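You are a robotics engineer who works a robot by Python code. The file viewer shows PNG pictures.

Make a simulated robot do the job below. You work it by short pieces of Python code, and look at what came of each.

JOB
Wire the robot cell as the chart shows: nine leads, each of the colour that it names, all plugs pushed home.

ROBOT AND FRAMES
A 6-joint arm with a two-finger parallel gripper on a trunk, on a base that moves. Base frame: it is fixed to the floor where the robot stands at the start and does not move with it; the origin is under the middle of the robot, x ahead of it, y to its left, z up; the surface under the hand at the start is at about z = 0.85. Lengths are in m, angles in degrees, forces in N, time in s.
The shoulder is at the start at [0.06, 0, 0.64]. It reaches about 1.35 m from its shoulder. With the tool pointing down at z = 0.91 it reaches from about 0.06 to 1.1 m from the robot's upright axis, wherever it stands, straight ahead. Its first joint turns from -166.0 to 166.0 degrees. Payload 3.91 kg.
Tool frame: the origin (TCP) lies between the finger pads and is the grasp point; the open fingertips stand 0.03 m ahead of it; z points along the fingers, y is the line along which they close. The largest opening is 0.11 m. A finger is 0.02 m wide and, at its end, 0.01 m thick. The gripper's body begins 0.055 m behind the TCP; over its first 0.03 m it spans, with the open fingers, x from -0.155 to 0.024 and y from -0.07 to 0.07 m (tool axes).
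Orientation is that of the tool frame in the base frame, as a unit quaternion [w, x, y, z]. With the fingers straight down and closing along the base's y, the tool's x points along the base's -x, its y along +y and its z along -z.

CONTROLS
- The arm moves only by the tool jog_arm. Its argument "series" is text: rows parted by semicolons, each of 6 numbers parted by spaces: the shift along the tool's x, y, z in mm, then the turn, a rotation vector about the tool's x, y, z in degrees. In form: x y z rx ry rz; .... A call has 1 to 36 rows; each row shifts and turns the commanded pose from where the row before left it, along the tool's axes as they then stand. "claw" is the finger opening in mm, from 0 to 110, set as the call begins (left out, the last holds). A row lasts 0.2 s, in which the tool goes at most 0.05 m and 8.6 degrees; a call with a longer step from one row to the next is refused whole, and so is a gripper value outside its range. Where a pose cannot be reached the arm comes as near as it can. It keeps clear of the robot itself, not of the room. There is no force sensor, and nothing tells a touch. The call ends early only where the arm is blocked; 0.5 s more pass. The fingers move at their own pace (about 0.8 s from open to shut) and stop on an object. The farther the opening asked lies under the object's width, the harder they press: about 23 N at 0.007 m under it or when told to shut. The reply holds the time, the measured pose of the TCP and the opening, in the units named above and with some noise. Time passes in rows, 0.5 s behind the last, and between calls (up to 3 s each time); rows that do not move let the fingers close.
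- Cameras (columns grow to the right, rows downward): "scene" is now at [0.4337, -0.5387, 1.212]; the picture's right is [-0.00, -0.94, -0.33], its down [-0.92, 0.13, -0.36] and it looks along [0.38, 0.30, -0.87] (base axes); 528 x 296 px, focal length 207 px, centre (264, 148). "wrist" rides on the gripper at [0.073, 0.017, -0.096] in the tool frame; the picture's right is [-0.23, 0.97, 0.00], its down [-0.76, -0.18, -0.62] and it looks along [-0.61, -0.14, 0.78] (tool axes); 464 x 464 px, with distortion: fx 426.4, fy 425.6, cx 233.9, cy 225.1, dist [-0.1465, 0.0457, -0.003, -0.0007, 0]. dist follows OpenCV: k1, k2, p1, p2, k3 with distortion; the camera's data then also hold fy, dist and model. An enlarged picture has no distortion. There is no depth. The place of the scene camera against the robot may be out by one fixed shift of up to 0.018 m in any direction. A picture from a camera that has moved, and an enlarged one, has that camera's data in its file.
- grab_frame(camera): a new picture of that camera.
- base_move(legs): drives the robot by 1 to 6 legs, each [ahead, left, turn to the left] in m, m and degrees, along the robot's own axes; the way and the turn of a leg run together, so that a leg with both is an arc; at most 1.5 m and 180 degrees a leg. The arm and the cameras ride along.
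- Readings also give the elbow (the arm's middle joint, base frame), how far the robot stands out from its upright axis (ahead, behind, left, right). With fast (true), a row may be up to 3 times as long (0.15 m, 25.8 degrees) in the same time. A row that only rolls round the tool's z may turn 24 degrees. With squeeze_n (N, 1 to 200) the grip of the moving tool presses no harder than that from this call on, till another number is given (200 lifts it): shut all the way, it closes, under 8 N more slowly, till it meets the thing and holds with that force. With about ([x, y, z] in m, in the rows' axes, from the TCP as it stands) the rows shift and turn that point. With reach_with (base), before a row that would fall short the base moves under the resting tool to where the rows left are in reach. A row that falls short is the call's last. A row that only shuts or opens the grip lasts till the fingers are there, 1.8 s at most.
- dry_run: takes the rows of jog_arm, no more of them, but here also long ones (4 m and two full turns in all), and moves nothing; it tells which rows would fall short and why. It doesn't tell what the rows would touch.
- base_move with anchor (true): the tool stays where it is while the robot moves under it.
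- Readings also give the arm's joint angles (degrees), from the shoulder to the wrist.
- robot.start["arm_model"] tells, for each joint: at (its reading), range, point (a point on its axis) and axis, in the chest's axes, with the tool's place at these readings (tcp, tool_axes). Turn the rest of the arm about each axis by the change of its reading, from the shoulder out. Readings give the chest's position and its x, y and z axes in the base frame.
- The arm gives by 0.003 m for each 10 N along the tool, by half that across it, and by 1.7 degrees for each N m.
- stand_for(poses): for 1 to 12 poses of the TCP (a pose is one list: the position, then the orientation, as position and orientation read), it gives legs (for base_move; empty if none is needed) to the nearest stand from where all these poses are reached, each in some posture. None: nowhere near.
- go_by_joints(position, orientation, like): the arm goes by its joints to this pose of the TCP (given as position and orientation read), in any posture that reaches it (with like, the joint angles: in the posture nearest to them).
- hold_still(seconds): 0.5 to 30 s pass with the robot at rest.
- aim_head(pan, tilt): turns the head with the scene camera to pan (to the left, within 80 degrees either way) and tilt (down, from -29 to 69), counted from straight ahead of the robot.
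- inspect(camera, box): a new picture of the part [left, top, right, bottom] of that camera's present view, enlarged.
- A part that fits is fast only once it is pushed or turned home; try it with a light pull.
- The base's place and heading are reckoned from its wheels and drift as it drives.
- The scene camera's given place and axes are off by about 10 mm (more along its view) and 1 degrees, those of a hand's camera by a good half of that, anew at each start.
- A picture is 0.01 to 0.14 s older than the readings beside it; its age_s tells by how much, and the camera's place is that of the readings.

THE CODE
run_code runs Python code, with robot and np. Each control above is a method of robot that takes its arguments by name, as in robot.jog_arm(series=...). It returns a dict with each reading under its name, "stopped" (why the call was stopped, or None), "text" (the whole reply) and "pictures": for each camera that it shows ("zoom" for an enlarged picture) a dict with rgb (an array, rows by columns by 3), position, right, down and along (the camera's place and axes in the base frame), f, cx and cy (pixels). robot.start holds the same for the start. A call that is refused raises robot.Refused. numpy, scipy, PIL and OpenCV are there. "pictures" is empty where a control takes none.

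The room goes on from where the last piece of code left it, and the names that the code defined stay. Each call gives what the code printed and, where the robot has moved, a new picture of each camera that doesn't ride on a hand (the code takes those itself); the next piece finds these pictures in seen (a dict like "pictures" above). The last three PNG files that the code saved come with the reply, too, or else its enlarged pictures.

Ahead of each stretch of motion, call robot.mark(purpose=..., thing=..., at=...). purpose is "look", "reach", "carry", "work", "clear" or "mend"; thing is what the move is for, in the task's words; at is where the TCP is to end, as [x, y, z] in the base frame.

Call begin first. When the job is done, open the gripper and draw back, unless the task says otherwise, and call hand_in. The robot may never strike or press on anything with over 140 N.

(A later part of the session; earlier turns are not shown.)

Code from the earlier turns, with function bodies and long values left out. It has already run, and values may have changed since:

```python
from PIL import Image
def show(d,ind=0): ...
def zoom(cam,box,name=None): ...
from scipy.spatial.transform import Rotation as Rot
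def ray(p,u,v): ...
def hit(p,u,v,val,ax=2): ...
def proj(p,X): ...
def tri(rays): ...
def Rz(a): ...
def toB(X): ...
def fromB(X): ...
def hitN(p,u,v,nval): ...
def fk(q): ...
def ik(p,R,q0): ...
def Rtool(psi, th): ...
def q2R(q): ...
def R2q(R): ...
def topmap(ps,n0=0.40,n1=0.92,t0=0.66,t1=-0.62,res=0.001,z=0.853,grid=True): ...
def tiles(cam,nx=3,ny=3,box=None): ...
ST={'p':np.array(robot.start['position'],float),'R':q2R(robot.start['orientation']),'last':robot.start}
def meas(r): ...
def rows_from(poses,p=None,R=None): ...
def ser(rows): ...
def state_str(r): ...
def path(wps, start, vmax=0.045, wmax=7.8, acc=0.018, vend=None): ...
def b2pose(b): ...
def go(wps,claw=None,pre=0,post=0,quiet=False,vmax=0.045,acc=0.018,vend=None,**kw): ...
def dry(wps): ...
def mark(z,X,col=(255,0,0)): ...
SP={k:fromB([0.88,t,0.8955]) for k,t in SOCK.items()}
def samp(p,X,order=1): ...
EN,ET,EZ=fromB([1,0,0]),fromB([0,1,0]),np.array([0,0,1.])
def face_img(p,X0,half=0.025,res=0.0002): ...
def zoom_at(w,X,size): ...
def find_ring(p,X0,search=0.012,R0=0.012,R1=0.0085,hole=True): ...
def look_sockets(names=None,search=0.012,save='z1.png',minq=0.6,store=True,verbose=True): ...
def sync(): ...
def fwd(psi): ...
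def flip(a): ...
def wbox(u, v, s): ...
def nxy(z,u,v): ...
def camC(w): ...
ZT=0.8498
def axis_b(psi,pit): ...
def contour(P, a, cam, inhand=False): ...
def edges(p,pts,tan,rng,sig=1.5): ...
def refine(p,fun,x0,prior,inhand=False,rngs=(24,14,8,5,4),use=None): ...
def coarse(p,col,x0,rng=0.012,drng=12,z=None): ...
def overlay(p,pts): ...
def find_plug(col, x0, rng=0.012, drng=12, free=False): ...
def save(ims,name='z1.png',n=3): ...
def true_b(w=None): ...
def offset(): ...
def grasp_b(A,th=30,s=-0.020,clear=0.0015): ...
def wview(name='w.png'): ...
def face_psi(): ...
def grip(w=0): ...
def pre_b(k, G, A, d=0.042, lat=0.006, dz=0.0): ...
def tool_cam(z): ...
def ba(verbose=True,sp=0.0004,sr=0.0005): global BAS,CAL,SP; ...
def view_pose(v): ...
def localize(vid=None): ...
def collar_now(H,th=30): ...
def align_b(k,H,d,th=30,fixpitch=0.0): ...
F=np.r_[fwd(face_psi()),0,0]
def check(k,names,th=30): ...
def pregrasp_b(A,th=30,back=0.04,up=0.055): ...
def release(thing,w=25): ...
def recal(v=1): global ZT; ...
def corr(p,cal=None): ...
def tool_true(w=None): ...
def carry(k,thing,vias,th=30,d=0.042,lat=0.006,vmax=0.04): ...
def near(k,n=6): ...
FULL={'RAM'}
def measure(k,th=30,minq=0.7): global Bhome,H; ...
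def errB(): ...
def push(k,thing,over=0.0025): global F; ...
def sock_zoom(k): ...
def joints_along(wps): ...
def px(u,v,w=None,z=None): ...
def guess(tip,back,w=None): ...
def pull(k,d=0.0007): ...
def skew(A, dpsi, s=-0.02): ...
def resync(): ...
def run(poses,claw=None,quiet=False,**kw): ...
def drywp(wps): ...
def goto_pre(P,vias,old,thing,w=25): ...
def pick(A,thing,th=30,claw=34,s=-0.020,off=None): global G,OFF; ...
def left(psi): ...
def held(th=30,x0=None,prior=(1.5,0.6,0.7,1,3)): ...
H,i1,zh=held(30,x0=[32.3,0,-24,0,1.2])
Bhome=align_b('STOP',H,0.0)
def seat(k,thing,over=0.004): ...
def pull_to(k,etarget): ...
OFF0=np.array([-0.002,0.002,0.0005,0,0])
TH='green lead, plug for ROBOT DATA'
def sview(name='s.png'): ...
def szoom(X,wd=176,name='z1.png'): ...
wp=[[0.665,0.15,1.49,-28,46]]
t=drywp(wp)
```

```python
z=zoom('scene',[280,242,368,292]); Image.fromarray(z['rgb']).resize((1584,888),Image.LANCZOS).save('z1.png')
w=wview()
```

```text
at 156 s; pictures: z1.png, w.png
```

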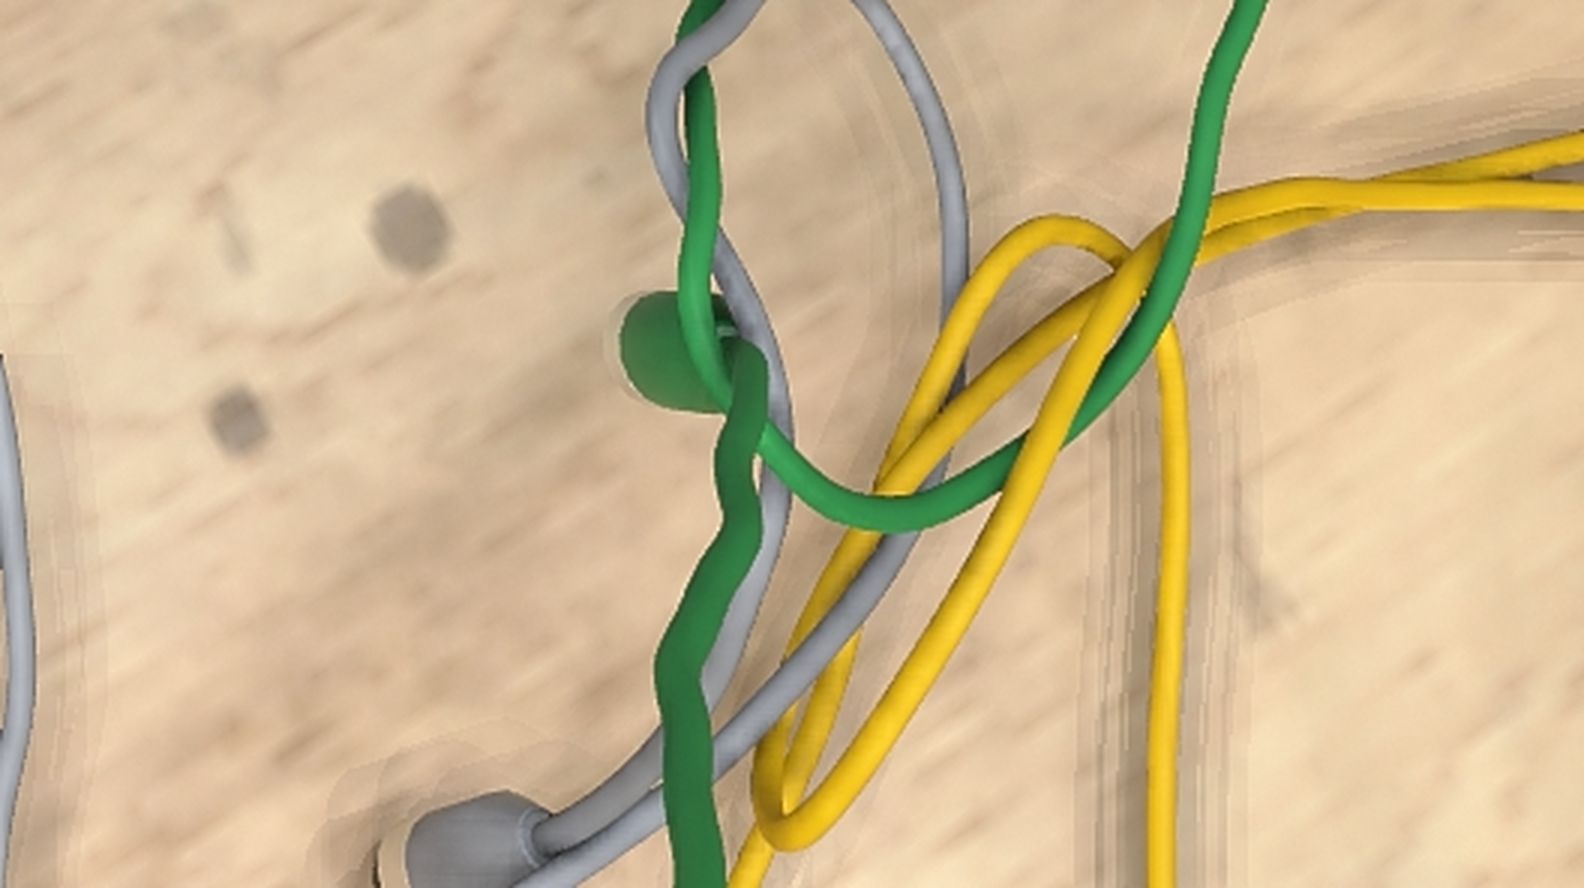

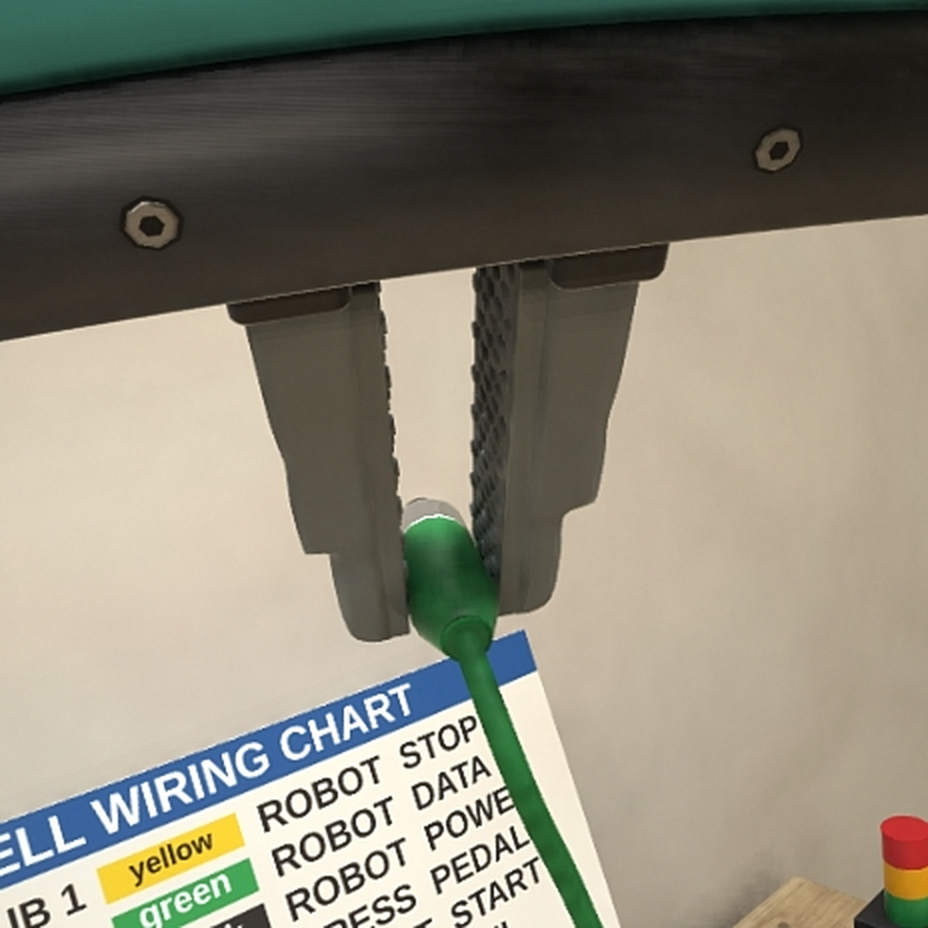

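```python
wp=[[0.66,0.225,1.505,-30,46]]; joints_along(wp)
t=drywp(wp); print(t); assert 'every row' in t
robot.mark(purpose='carry',thing=TH,at=list(fromB(wp[-1][:3])))
r=go(wp,vmax=0.014,acc=0.008,vend=0.008,post=2)
z=szoom([0.70,-0.05,0.95],200)
```

```text
rows 5 qmin [ -9.  12.   0.   9. -43. 101.  31.] qmax [ -2.  24.   0.  32. -35. 112.  34.] max step [ 3.  6.  0. 11.  3.  5.  3.]
would fall short: row 4, 5 (row 4: joint 5 at its end (1 is at the shoulder); short by 0.004 m and 0.0 degrees; no clear posture reaches the last pose from here; it does with the base 0.3 m ahead and 0.0 to the left; it does with the tool turned by [-7.0, -25.0, 15.0] degrees about the base axes; with reach_with the robot looks for a place from which the rows are in reach)
Traceback (most recent call last):
  File "code72", line 3, in <module>
    t=drywp(wp); print(t); assert 'every row' in t
                                  ^^^^^^^^^^^^^^^^
AssertionError
at 156 s; pictures: scene
```

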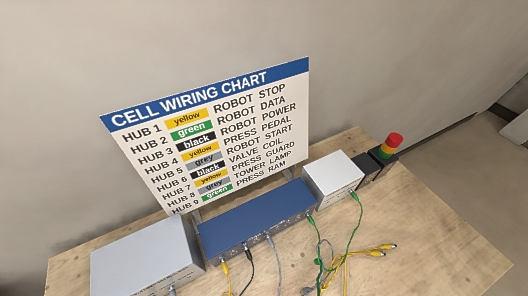

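```python
wp=[[0.62,0.225,1.497,-24,46]]; joints_along(wp)
t=drywp(wp); print(t); assert 'every row' in t
robot.mark(purpose='carry',thing=TH,at=list(fromB(wp[-1][:3])))
r=go(wp,vmax=0.014,acc=0.008,vend=0.008,post=2)
z=szoom([0.70,-0.05,0.95],200)
```

```text
rows 5 qmin [-11.  11.   0.  33. -37. 100.  34.] qmax [ -2.  12.   0.  33. -34. 103.  36.] max step [3. 0. 0. 0. 1. 1. 1.]
every row is in reach
t=157.6 B=[0.6188 0.2254 1.4976] psi=-24.11 th=45.46 roll=0.03 err(mm)=[-1.2  0.4  0.6] rot=[ 0.25  0.48 -0.11] w=0.0138 q=[-10.6, 11.0, 0.0, 32.1, -37.2, 103.6, 35.7] stop=None
at 158 s; pictures: scene, z1.png
```

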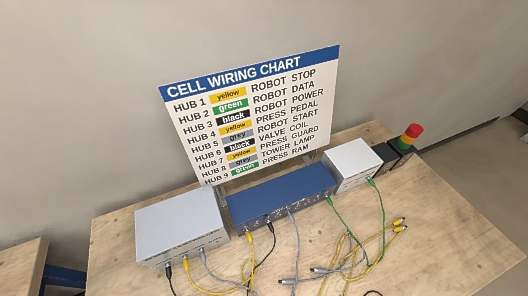

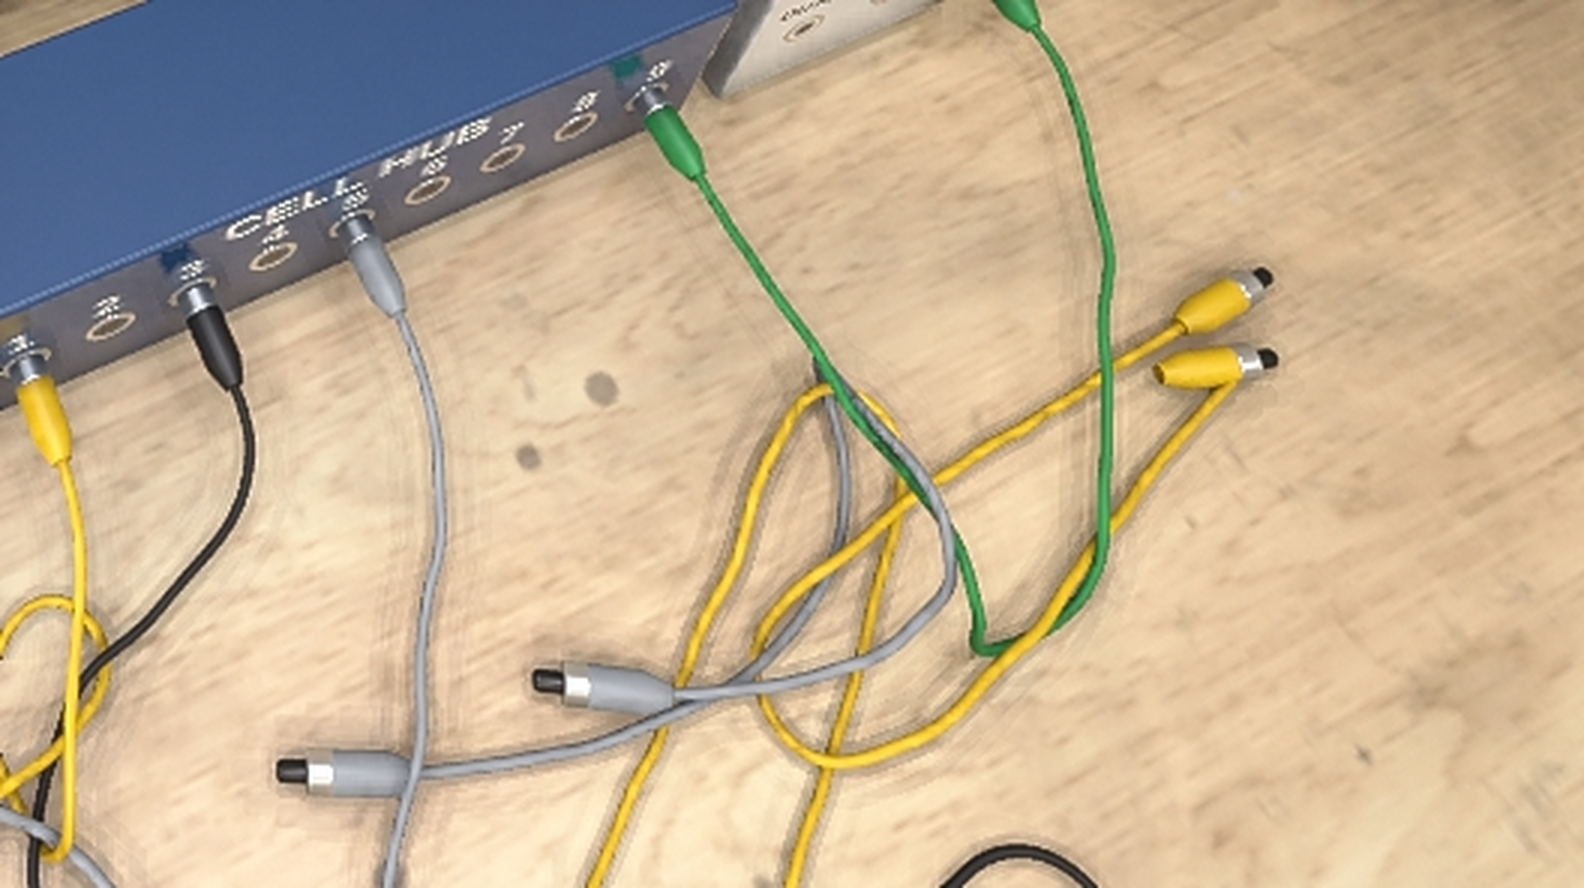

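```python
z=szoom([0.66,-0.22,0.86],130)
S=sview()
```

```text
at 161 s; pictures: z1.png, s.png
```

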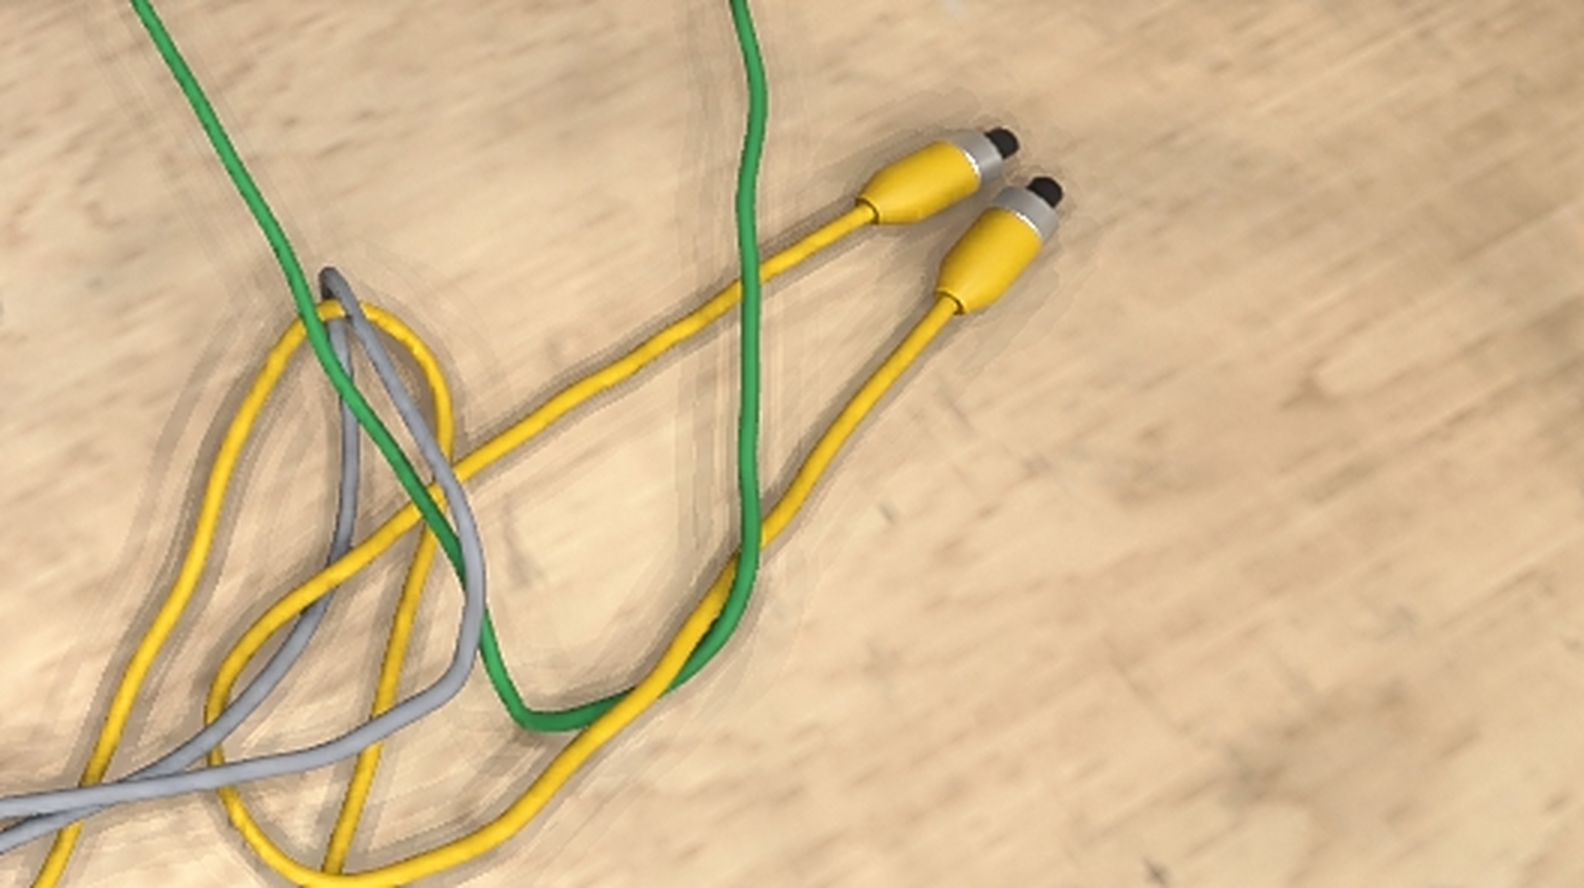

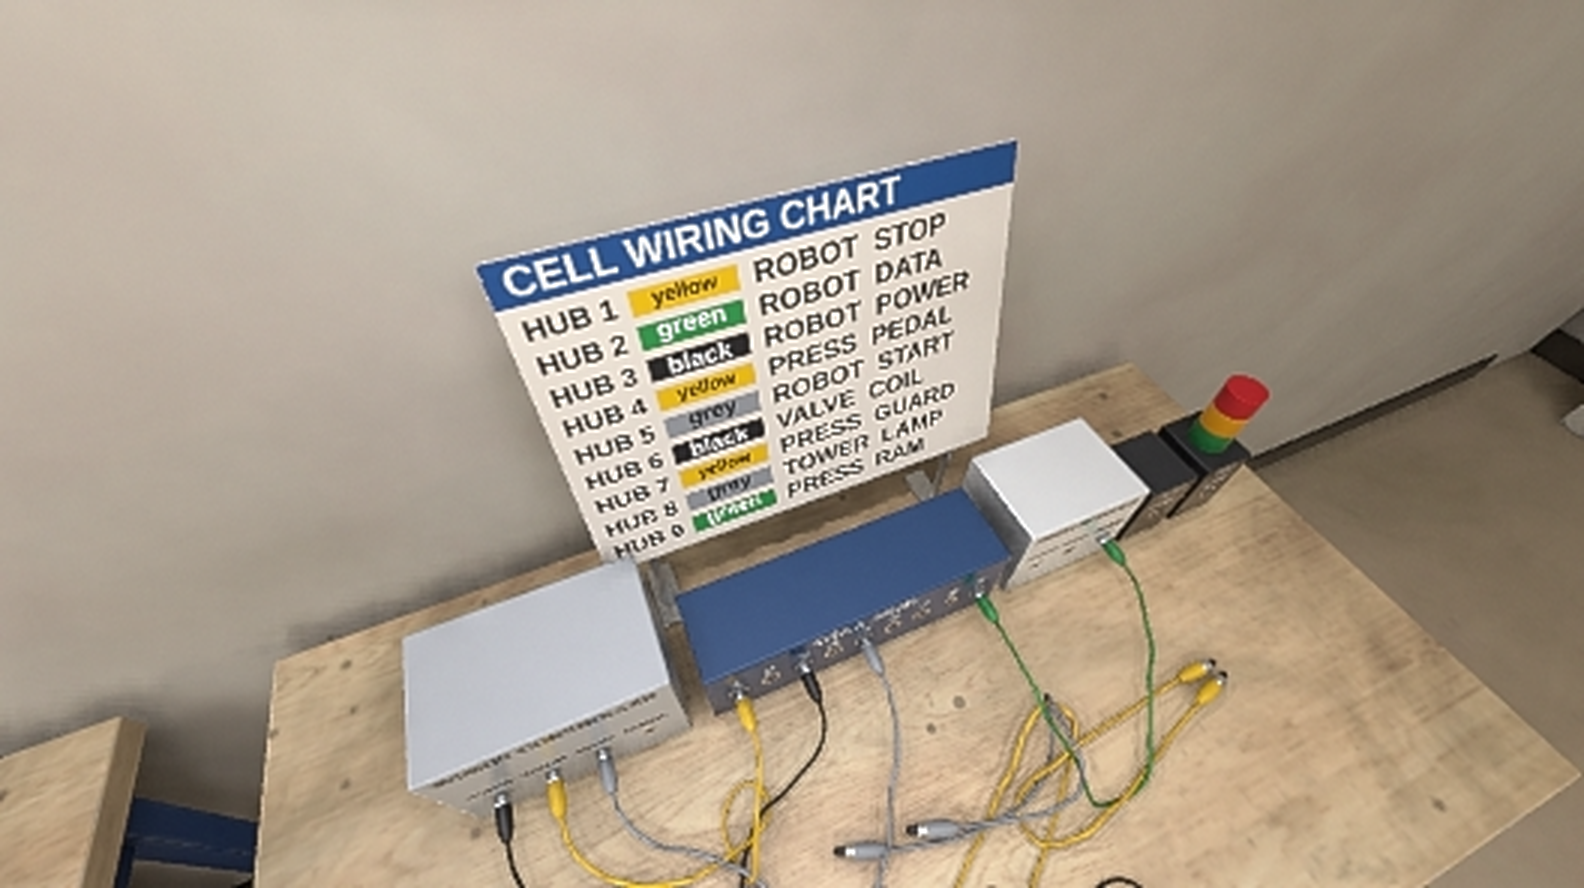

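```python
TS=tiles('scene',4,2,[100,170,452,296])
topmap(TS,n0=0.46,n1=0.90,t0=0.5,t1=-0.5,res=0.0007,z=ZT+0.003).save('map.png')
wp=[[0.62,0.36,1.475,5,46],[0.635,0.47,1.43,22,46],[0.635,0.40,1.33,15,40],[0.64,0.30,1.22,8,34]]
joints_along(wp); print(drywp(wp))
```

```text
rows 15 qmin [-20.  -3.   0.  33. -37.  70.  16.] qmax [ -8.  14.   0.  82. -12. 102.  35.] max step [2. 4. 0. 9. 4. 5. 3.]
every row is in reach
at 167 s; pictures: scene, map.png
```

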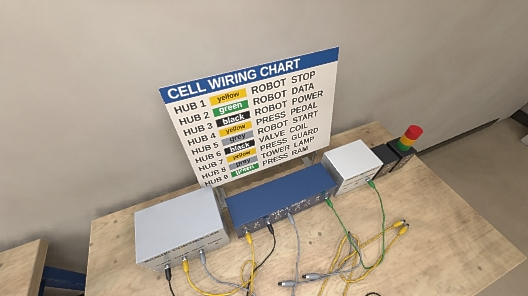

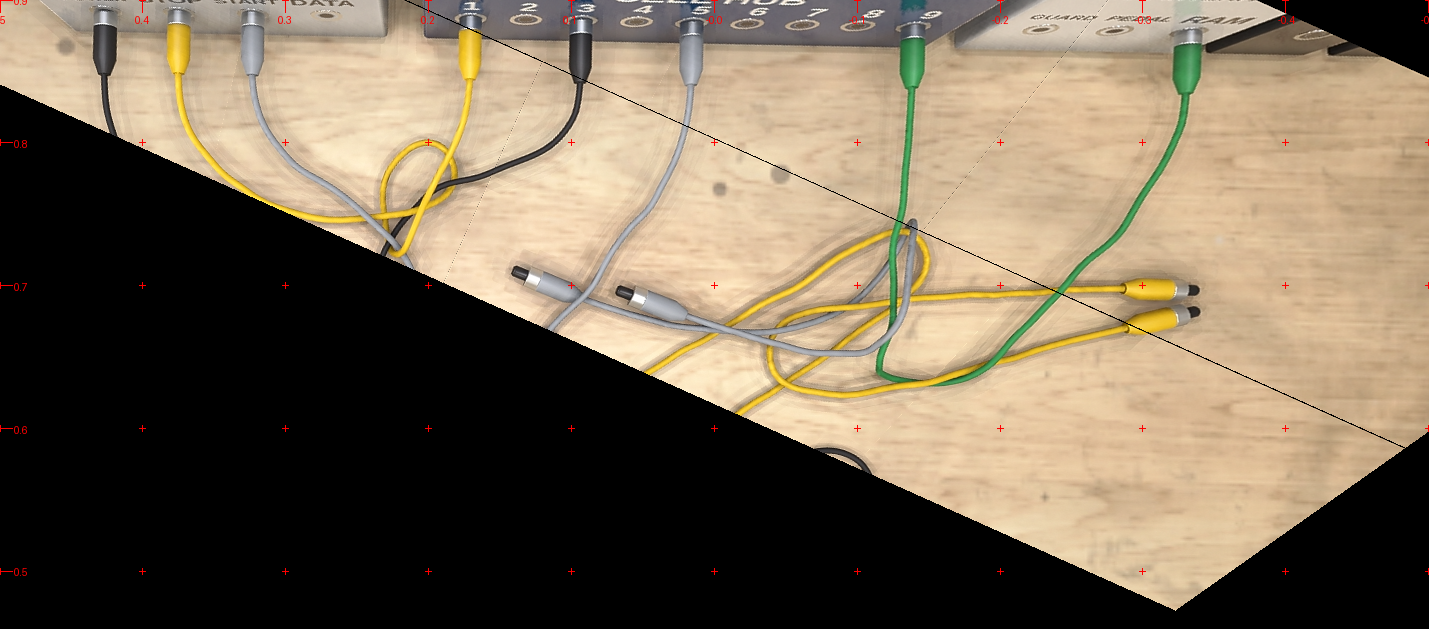

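```python
robot.mark(purpose='carry',thing=TH,at=list(SP['DATA']-0.072*EN+[0,0,0.025]))
r=robot.aim_head(pan=80,tilt=-10); ST['last']=r
vias=[[0.62,0.36,1.478,5,46],[0.635,0.475,1.435,22,46],[0.637,0.41,1.34,15,40],[0.642,0.30,1.22,8,34],[0.665,0.225,1.11,2,30],[0.73,0.225,1.005,0,30],[0.778,0.26,0.95,0,30]]
t=drywp(vias); print(t); assert 'every row' in t
r=carry('DATA',TH,vias,vmax=0.032)
measure('DATA')
```

```text
every row is in reach
t=175.8 B=[0.8025 0.269  0.9251] psi=-0.67 th=29.82 roll=0.17 err(mm)=[-2.6  2.2  0.6] rot=[ 0.17  0.17 -0.32] w=0.0138 q=[0.0, 9.9, 0.0, 96.4, -14.6, 46.4, 29.3] stop=None
DATA [-0.44  0.03] 10.33 7.72 0.77 dep 0.206
held candidates [(np.float64(17.7), [31.0, -0.0, -23.4, 0.1, 1.6]), (np.float64(17.6), [31.5, -0.1, -23.6, 0.1, 1.7]), (np.float64(17.5), [31.7, -0.1, -23.7, 0.1, 1.8]), (np.float64(11.3), [31.2, -1.1, -27.8, -3.1, -1.9])]
held [ 31.54  -0.08 -23.64   0.11   1.74]
localize 1 shift [-0.6   0.51  0.2 ] res 0.3
collar-socket mm [-41.27   6.03   1.51] yaw -0.35 pitch 0.34
at 176 s; pictures: scene, z2.png, z1.png
```

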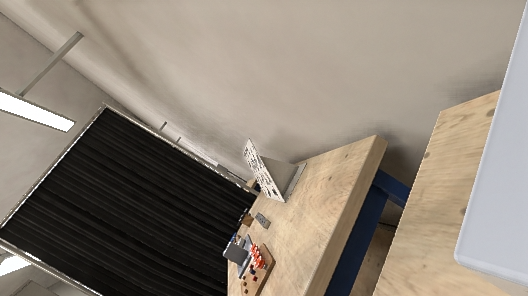

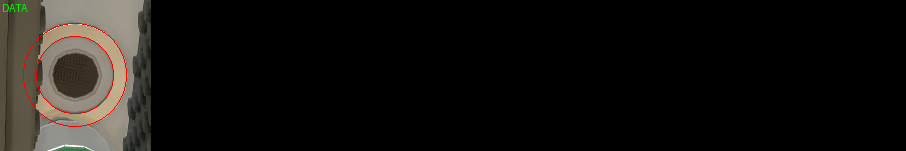

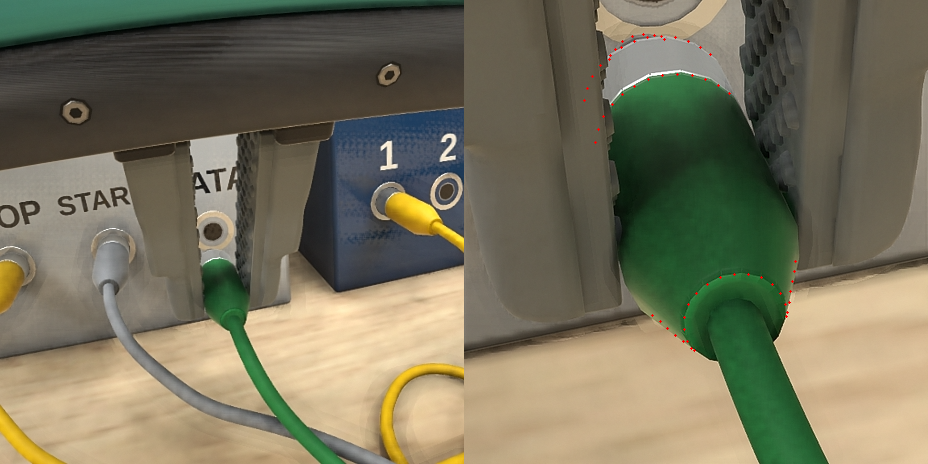

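```python
def seat(k,thing,over=0.0045):
    e0=errB()[0]; g=push(k,thing,over); e1=errB()[0]
    if g>-3.0 and e1>-6.0:
        r=go([ST['b']+0.002*F],vmax=0.003,acc=0.004,post=1); e1=errB()[0]
    if -9.5<e1<-4.5: return pull_to(k,max(1.5,e0+3.2))
    save([sock_zoom(k),flip(robot.grab_frame(camera='wrist')['pictures']['wrist']['rgb'])],'z3.png'); print('no pull yet')
seat('DATA',TH)
```

```text
t=178.6 B=[0.8442 0.2618 0.9245] psi=-0.29 th=29.44 roll=0.11 err(mm)=[-6.6  1.6  1.1] rot=[ 0.12  0.56 -0.29] w=0.0138 q=[1.7, 13.7, 0.0, 91.6, -12.7, 47.2, 26.0] stop=None
give mm [-4.  -0.6  0.5]
t=180.1 B=[0.8427 0.2608 0.9236] psi=-0.17 th=30.38 roll=0.37 err(mm)=[-0.   0.5  0.2] rot=[ 0.37 -0.38 -0.17] w=0.0136 q=[1.7, 13.0, 0.0, 92.6, -13.1, 45.9, 26.3] stop=None
pulled 8.1 TCP moved -1.5 err [-0.0372  0.5142  0.1913]
at 180 s; pictures: scene, z3.png
```

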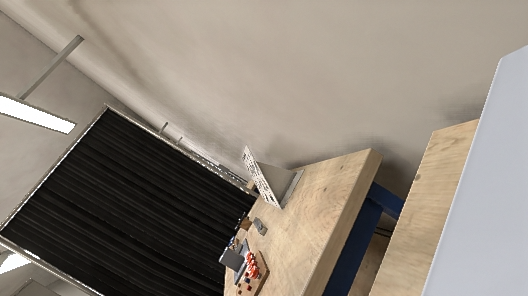

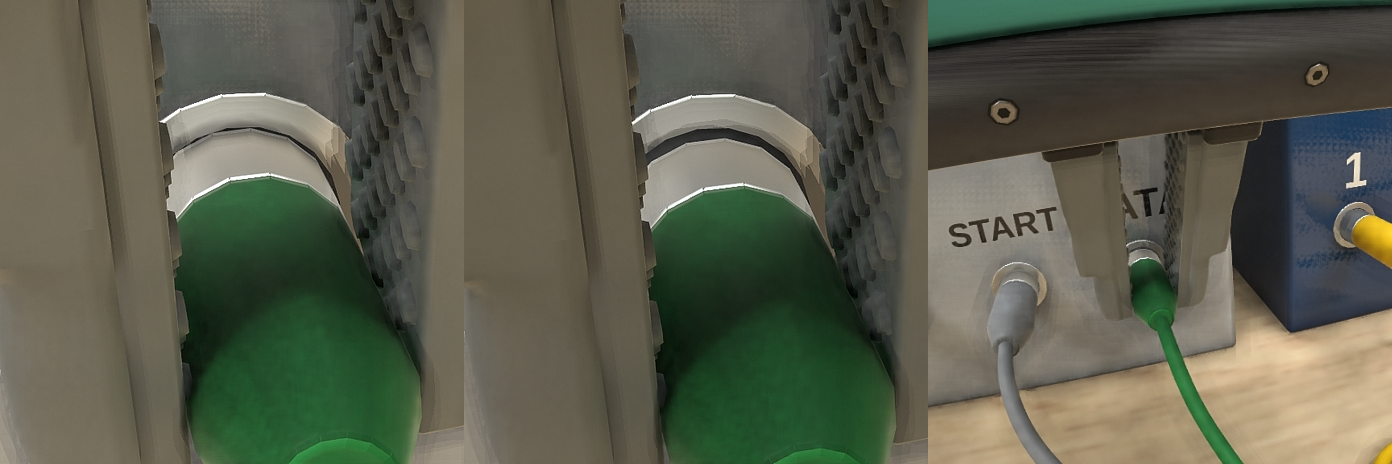

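```python
z0=sock_zoom('DATA'); n0=toB(meas(ST['last'])[0])[0]
r=go([ST['b']-0.002*F],vmax=0.003,acc=0.004,post=0)
print('moved',(toB(meas(ST['last'])[0])[0]-n0)*1e3)
save([z0,sock_zoom('DATA')],'z3.png')
```

```text
t=181.2 B=[0.8403 0.2617 0.9239] psi=-0.16 th=30.49 roll=0.39 err(mm)=[-0.4  1.4  0.5] rot=[ 0.39 -0.49 -0.16] w=0.0136 q=[1.6, 12.8, 0.0, 92.9, -13.2, 45.6, 26.4] stop=None
moved -2.383028324571712
at 181 s; pictures: scene, z3.png
```

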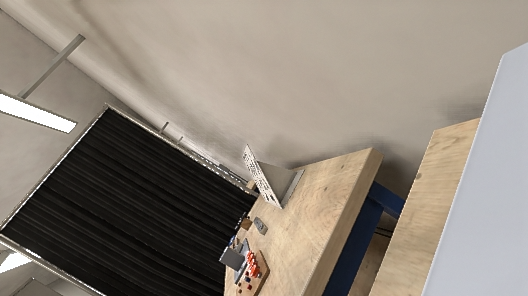

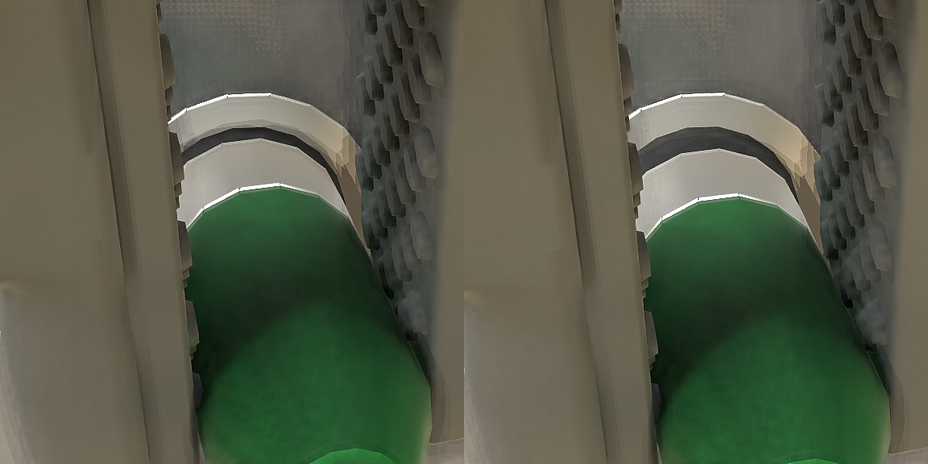

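```python
b=ST['b']-0.020*F
robot.mark(purpose='mend',thing=TH,at=list(fromB(b[:3])))
r=go([b],vmax=0.008,acc=0.005,post=0)
H0=H.copy()
H,i1,zh=held(30,x0=H0+[0,0,0,0,1.2]); H[3]*=0.5; H[4]-=1.2
o=look_sockets(search=0.002,names=['DATA'],minq=0.45,save='z2.png',store=False)
Bprev=Bhome.copy(); Bhome=align_b('DATA',H,0.0); print(Bprev,Bhome)
save([flip(robot.grab_frame(camera='wrist')['pictures']['wrist']['rgb']),i1])
```

```text
t=182.7 B=[0.8187 0.2615 0.923 ] psi=-0.27 th=30.02 roll=0.34 err(mm)=[-2.1  1.  -0.4] rot=[ 0.34 -0.02 -0.27] w=0.0136 q=[1.0, 11.1, 0.0, 95.1, -13.5, 45.9, 27.3] stop=None
held candidates [(np.float64(18.1), [35.4, -0.4, -24.9, 0.3, 3.3]), (np.float64(18.1), [34.3, -0.3, -24.5, 0.2, 2.9]), (np.float64(18.1), [34.1, -0.3, -24.5, 0.2, 2.8]), (np.float64(18.1), [34.6, -0.4, -24.7, 0.2, 2.9])]
held [ 34.41  -0.34 -24.6    0.2    2.9 ]
DATA [-1.65 -0.32] 10.36 7.73 0.42 dep 0.19
localize 0 shift [0. 0. 0.] res None
collar-socket mm [-22.51  -1.07  -1.43] yaw 0.33 pitch 1.64
[ 0.8463  0.2603  0.923  -0.0011 30.    ] [ 0.8433  0.2616  0.9248 -0.3262 30.    ]
at 183 s; pictures: scene, z2.png, z1.png
```

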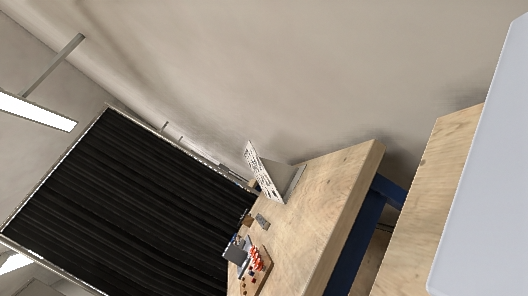

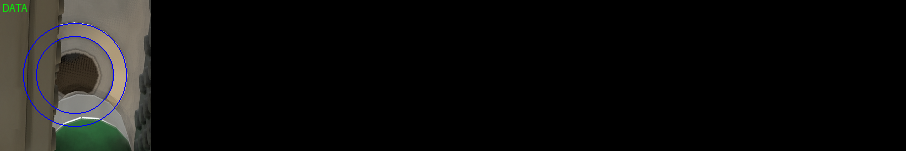

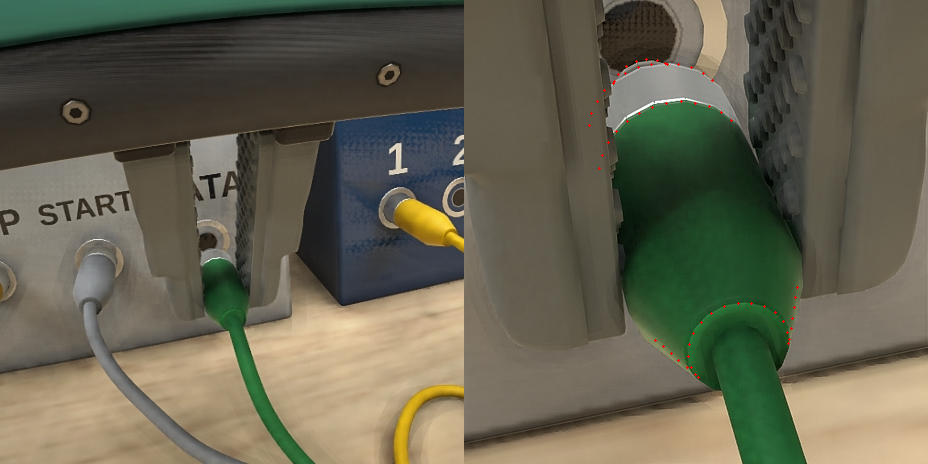

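```python
Bhome=ST['b']+0.0255*F+[0,0.0002,0.0011,0,0]; print(Bhome)
robot.mark(purpose='mend',thing=TH,at=list(fromB(Bhome[:3])))
bs=[Bhome+d*F for d in (-0.021,-0.015,-0.010,-0.005,-0.001,0.002,0.0045,0.0055,0.0055,0.0055)]
r=run([b2pose(b) for b in bs]); ST['b']=bs[-1]
save([sock_zoom('DATA')],'z3.png')
```

```text
[ 0.8462  0.2605  0.9245 -0.0011 30.    ]
t=185.5 B=[0.8449 0.2626 0.9245] psi=-0.28 th=28.98 roll=0.14 err(mm)=[-6.8  2.2 -0. ] rot=[ 0.14  1.02 -0.28] w=0.0137 q=[1.8, 13.8, 0.0, 91.4, -12.4, 47.6, 25.7] stop=None
at 186 s; pictures: scene, z3.png
```

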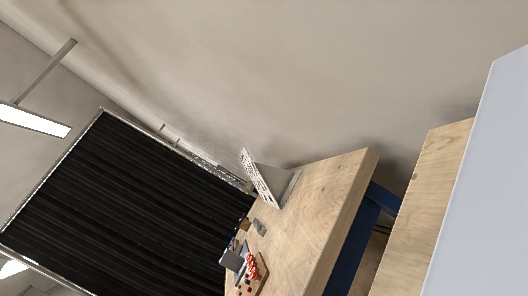

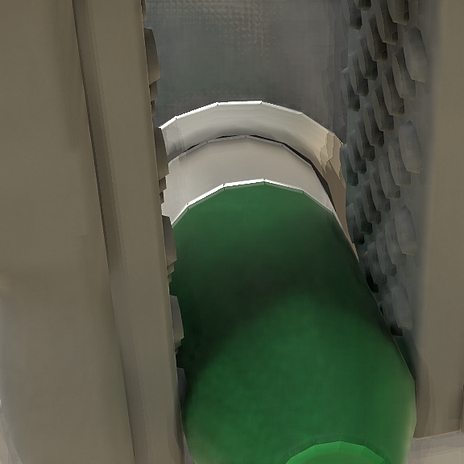

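```python
robot.mark(purpose='work',thing=TH,at=list(fromB(Bhome[:3])))
pull_to('DATA',1.5)
```

```text
t=186.5 B=[0.8434 0.2616 0.924 ] psi=-0.13 th=30.11 roll=0.44 err(mm)=[-0.   1.1 -0.5] rot=[ 0.44 -0.11 -0.13] w=0.0136 q=[1.7, 13.2, 0.0, 92.2, -13.0, 46.3, 26.3] stop=None
pulled 8.3 TCP moved -1.5 err [-0.0373  1.1076 -0.5087]
at 187 s; pictures: scene, z3.png
```

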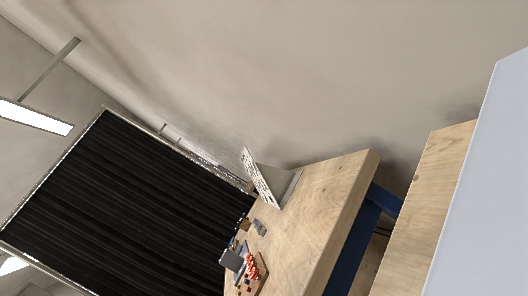

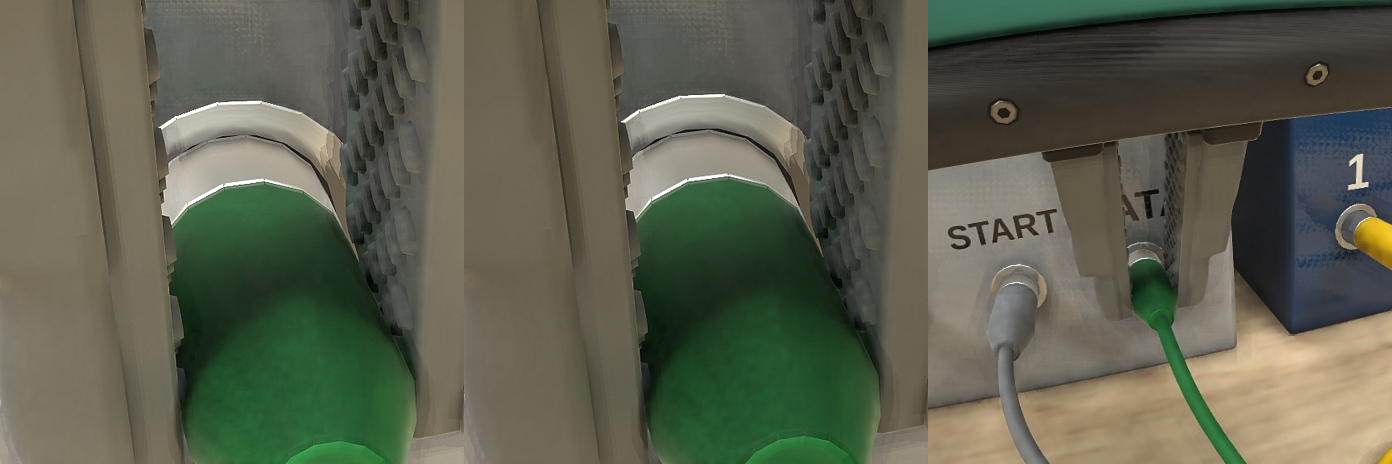

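```python
z0=sock_zoom('DATA'); n0=toB(meas(ST['last'])[0])[0]
r=go([ST['b']-0.0012*F],vmax=0.003,acc=0.004,post=0)
print('moved',(toB(meas(ST['last'])[0])[0]-n0)*1e3)
save([z0,sock_zoom('DATA')],'z3.png')
```

```text
t=187.2 B=[0.8409 0.2629 0.9238] psi=-0.01 th=30.34 roll=0.45 err(mm)=[-1.3  2.4 -0.7] rot=[ 0.45 -0.34 -0.01] w=0.0136 q=[1.7, 13.0, 0.0, 92.6, -13.1, 45.9, 26.3] stop=None
moved -2.4330174617400724
at 187 s; pictures: scene, z3.png
```

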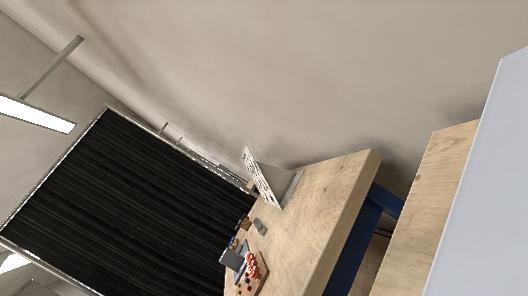

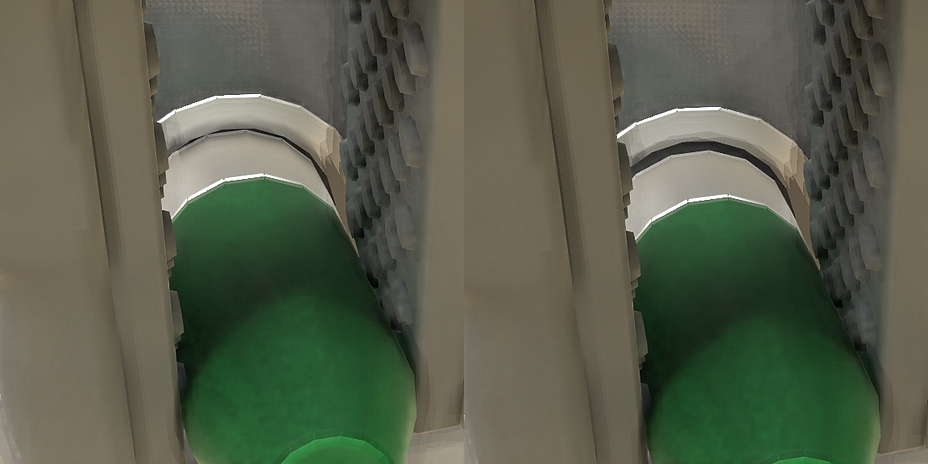

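```python
robot.mark(purpose='mend',thing=TH,at=list(fromB(Bhome[:3])))
bs=[Bhome+d*F for d in (-0.008,-0.013,-0.017,-0.018,-0.017,-0.013,-0.009,-0.005,-0.001,0.002,0.0042,0.005,0.005,0.005)]
r=run([b2pose(b) for b in bs]); ST['b']=bs[-1]
robot.mark(purpose='work',thing=TH,at=list(fromB(Bhome[:3])))
z0=sock_zoom('DATA')
r=go([Bhome-0.0019*F],vmax=0.003,acc=0.004)
save([z0,sock_zoom('DATA')],'z3.png'); print(ST['b'])
```

```text
t=190.0 B=[0.8447 0.2631 0.9246] psi=-0.42 th=28.99 roll=0.06 err(mm)=[-6.5  2.6  0.1] rot=[ 0.06  1.01 -0.42] w=0.0136 q=[1.8, 13.8, 0.0, 91.3, -12.4, 47.8, 25.7] stop=None
t=191.1 B=[0.8452 0.2616 0.9236] psi=-0.27 th=30.02 roll=0.34 err(mm)=[ 0.9  1.1 -0.9] rot=[ 0.34 -0.02 -0.27] w=0.0136 q=[1.7, 13.3, 0.0, 92.1, -13.0, 46.5, 26.3] stop=None
[ 0.8443  0.2605  0.9245 -0.0011 30.    ]
at 191 s; pictures: scene, z3.png
```

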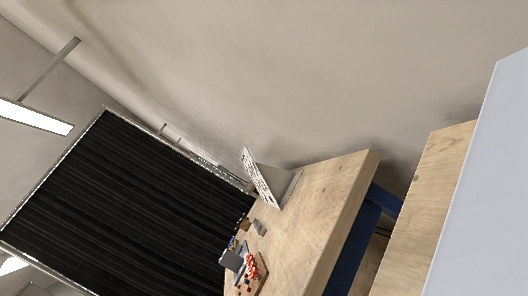

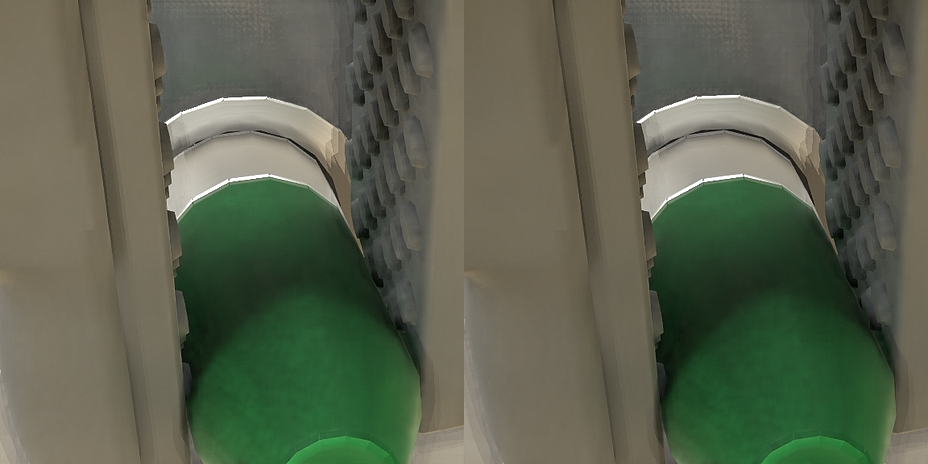

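```python
FULL.add('DATA')
def seat(k,thing,over=0.0045):
    g=push(k,thing,over)
    def give():
        R=meas(ST['last'])[1]; ry=toB(np.degrees(Rot.from_matrix(R@ST['R'].T).as_rotvec()))[1]
        return 0.6*(OFF0[0]*1e3-errB()[0])+0.4*(ry-0.1)/0.2
    if give()<2.8: go([ST['b']+(4.2-give())*1e-3*F],vmax=0.003,acc=0.004,post=1)
    g=give(); print('give',round(g,1)); z0=sock_zoom(k)
    if 2.3<g<7:
        go([ST['b']-(g+1.7)*1e-3*F],vmax=0.003,acc=0.004); print('give after pull',round(give(),1))
    else: print('no pull yet')
    save([z0,sock_zoom(k),flip(robot.grab_frame(camera='wrist')['pictures']['wrist']['rgb'])],'z3.png')
TH='green lead, plug for HUB 2'
w=goto_pre(np.array([0.625,0.345,0.96,100,30]),[[0.745,0.28,0.97,42,30]],'green lead, plug in ROBOT DATA',TH)
```

```text
rows 17 qmin [  0.   3.   0.  91. -13.  47. -88.] qmax [  4.  13.   0. 100.  31.  72.  26.] max step [ 1.  2.  0.  2.  5.  3. 10.]
every row is in reach
t=196.6 B=[0.6265 0.3453 0.9616] psi=99.69 th=30.34 roll=-0.13 err(mm)=[-0.5  2.3  2.1] rot=[ 0.36 -0.07 -0.31] w=0.0248 q=[0.4, 3.5, 0.0, 100.5, 31.4, 72.3, -88.0] stop=None
at 197 s; pictures: scene, w.png
```

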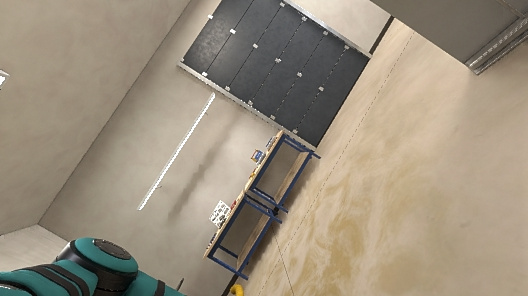

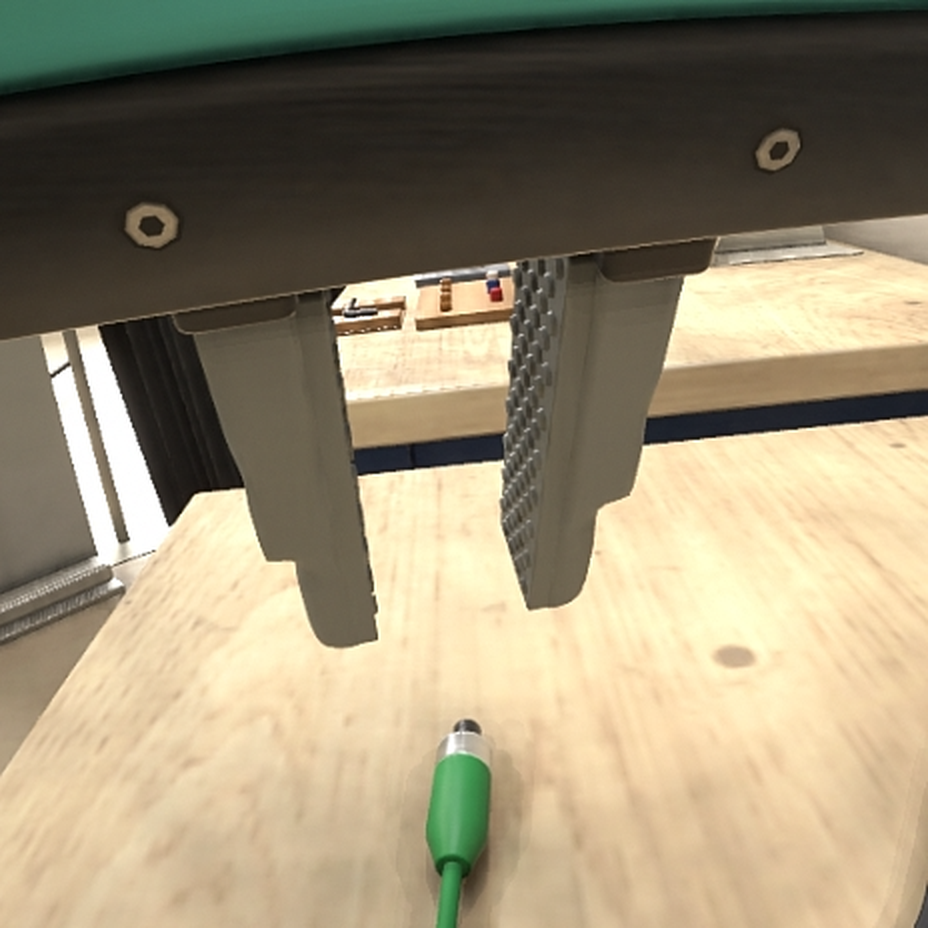

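```python
B1=guess((467,722),(452,868)); B1,i1=find_plug('green',B1,0.004,drng=6); save([i1],'z3.png')
e=pick(B1,TH,s=-0.021)
assert np.abs(e[:3]).max()<0.0035
r=grip(0)
assert 0.0125<r['grip_width']<0.0148
vias=[ST['b']+[0.005,-0.004,0.03,-3,0],[0.70,0.30,0.955,50,30],[0.775,0.165,0.955,8,30]]
print(drywp(vias))
r=carry('H2',TH,vias,lat=0.0055)
measure('H2')
```

```text
guess [0.6208 0.4063] 84.8 len 0.0529
green collar [621.27 406.74  84.62   0.     0.  ] coarse 0.98 fit 0.88 {0: 1.4, 1: 0.1, 2: 0.1, 3: 0.5, 4: 0.7, 5: 0.4, 6: 2.0}
off [-0.0001  0.0026  0.0016 -0.2985  0.4246] true-goal [-1.65  1.24  1.15 -0.07  0.07] None
t=199.3 B=[0.6174 0.3768 0.8845] psi=84.60 th=29.88 roll=0.02 err(mm)=[-1.1  3.2  2.8] rot=[ 0.31 -0.01 -0.32] w=0.0135 q=[-3.7, 3.2, 0.0, 109.1, 31.5, 55.8, -75.2] stop=None
every row is in reach
t=203.2 B=[0.802  0.1361 0.9234] psi=-0.61 th=29.78 roll=0.38 err(mm)=[-2.3  0.7 -1.1] rot=[ 0.38  0.21 -0.26] w=0.0134 q=[10.8, 6.6, 0.0, 100.6, -7.4, 43.4, 15.1] stop=None
H2 [ 0.51 -0.7 ] 10.42 7.72 0.72 dep 0.205
H4 [ 0.29 -0.67] 10.42 7.73 1.01 dep 0.215
held candidates [(np.float64(18.6), [30.6, -0.0, -25.7, 0.2, 1.6]), (np.float64(18.6), [30.7, -0.0, -25.7, 0.2, 1.6]), (np.float64(18.4), [31.3, -0.1, -26.0, 0.2, 1.8]), (np.float64(14.0), [32.4, -2.0, -24.4, -2.3, 5.0])]
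held [ 30.67  -0.05 -25.72   0.22   1.62]
localize 2 shift [ 0.6  -0.57  0.46] res 0.2
collar-socket mm [-40.79   4.23  -1.65] yaw -0.16 pitch 0.24
at 203 s; pictures: scene, z3.png, z2.png, z1.png
```

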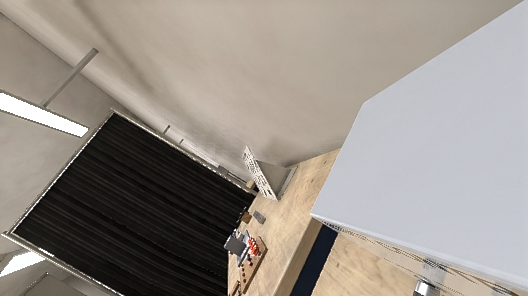

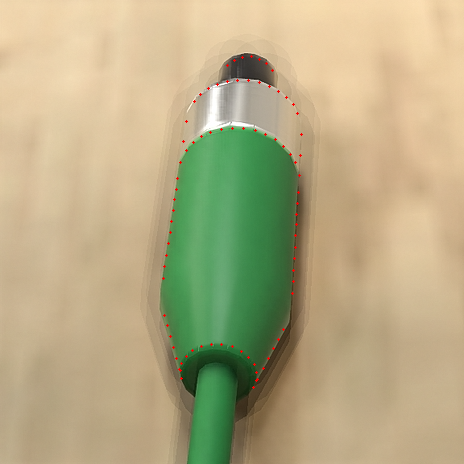

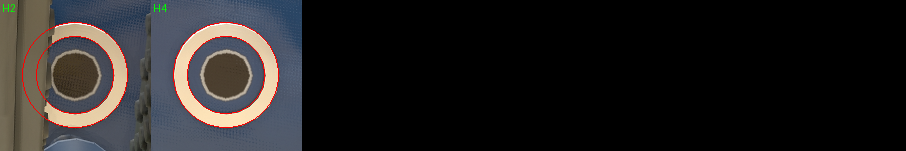

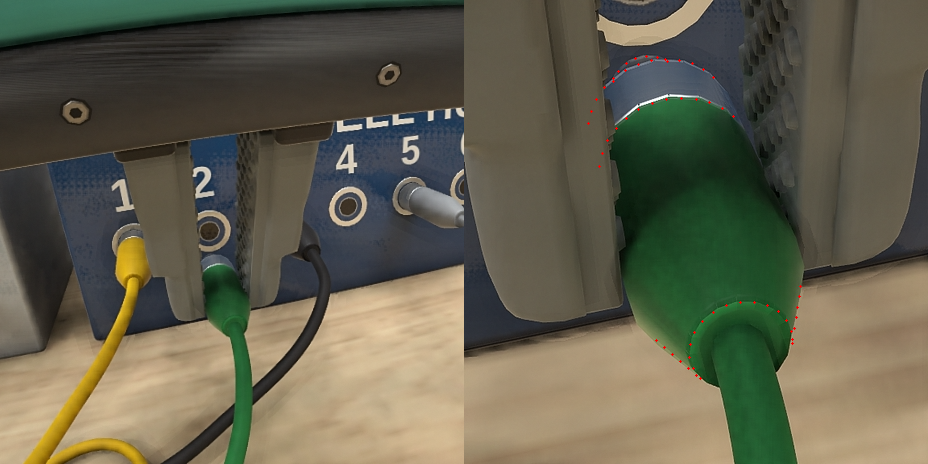

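```python
seat('H2',TH)
```

```text
t=205.4 B=[0.8442 0.1319 0.9261] psi=-1.00 th=29.23 roll=0.14 err(mm)=[-5.3  1.1 -0.4] rot=[ 0.15  0.76 -0.81] w=0.0134 q=[11.8, 10.6, 0.0, 95.3, -6.7, 45.2, 13.6] stop=None
give mm [-3.1  0.4  0.7]
give 3.3
t=206.2 B=[0.844  0.1319 0.9258] psi=-0.75 th=29.69 roll=0.28 err(mm)=[-0.5  1.1 -0.7] rot=[ 0.28  0.31 -0.57] w=0.0134 q=[11.8, 10.3, 0.0, 95.7, -6.8, 44.6, 13.7] stop=None
give after pull -0.5
at 206 s; pictures: scene, z3.png
```

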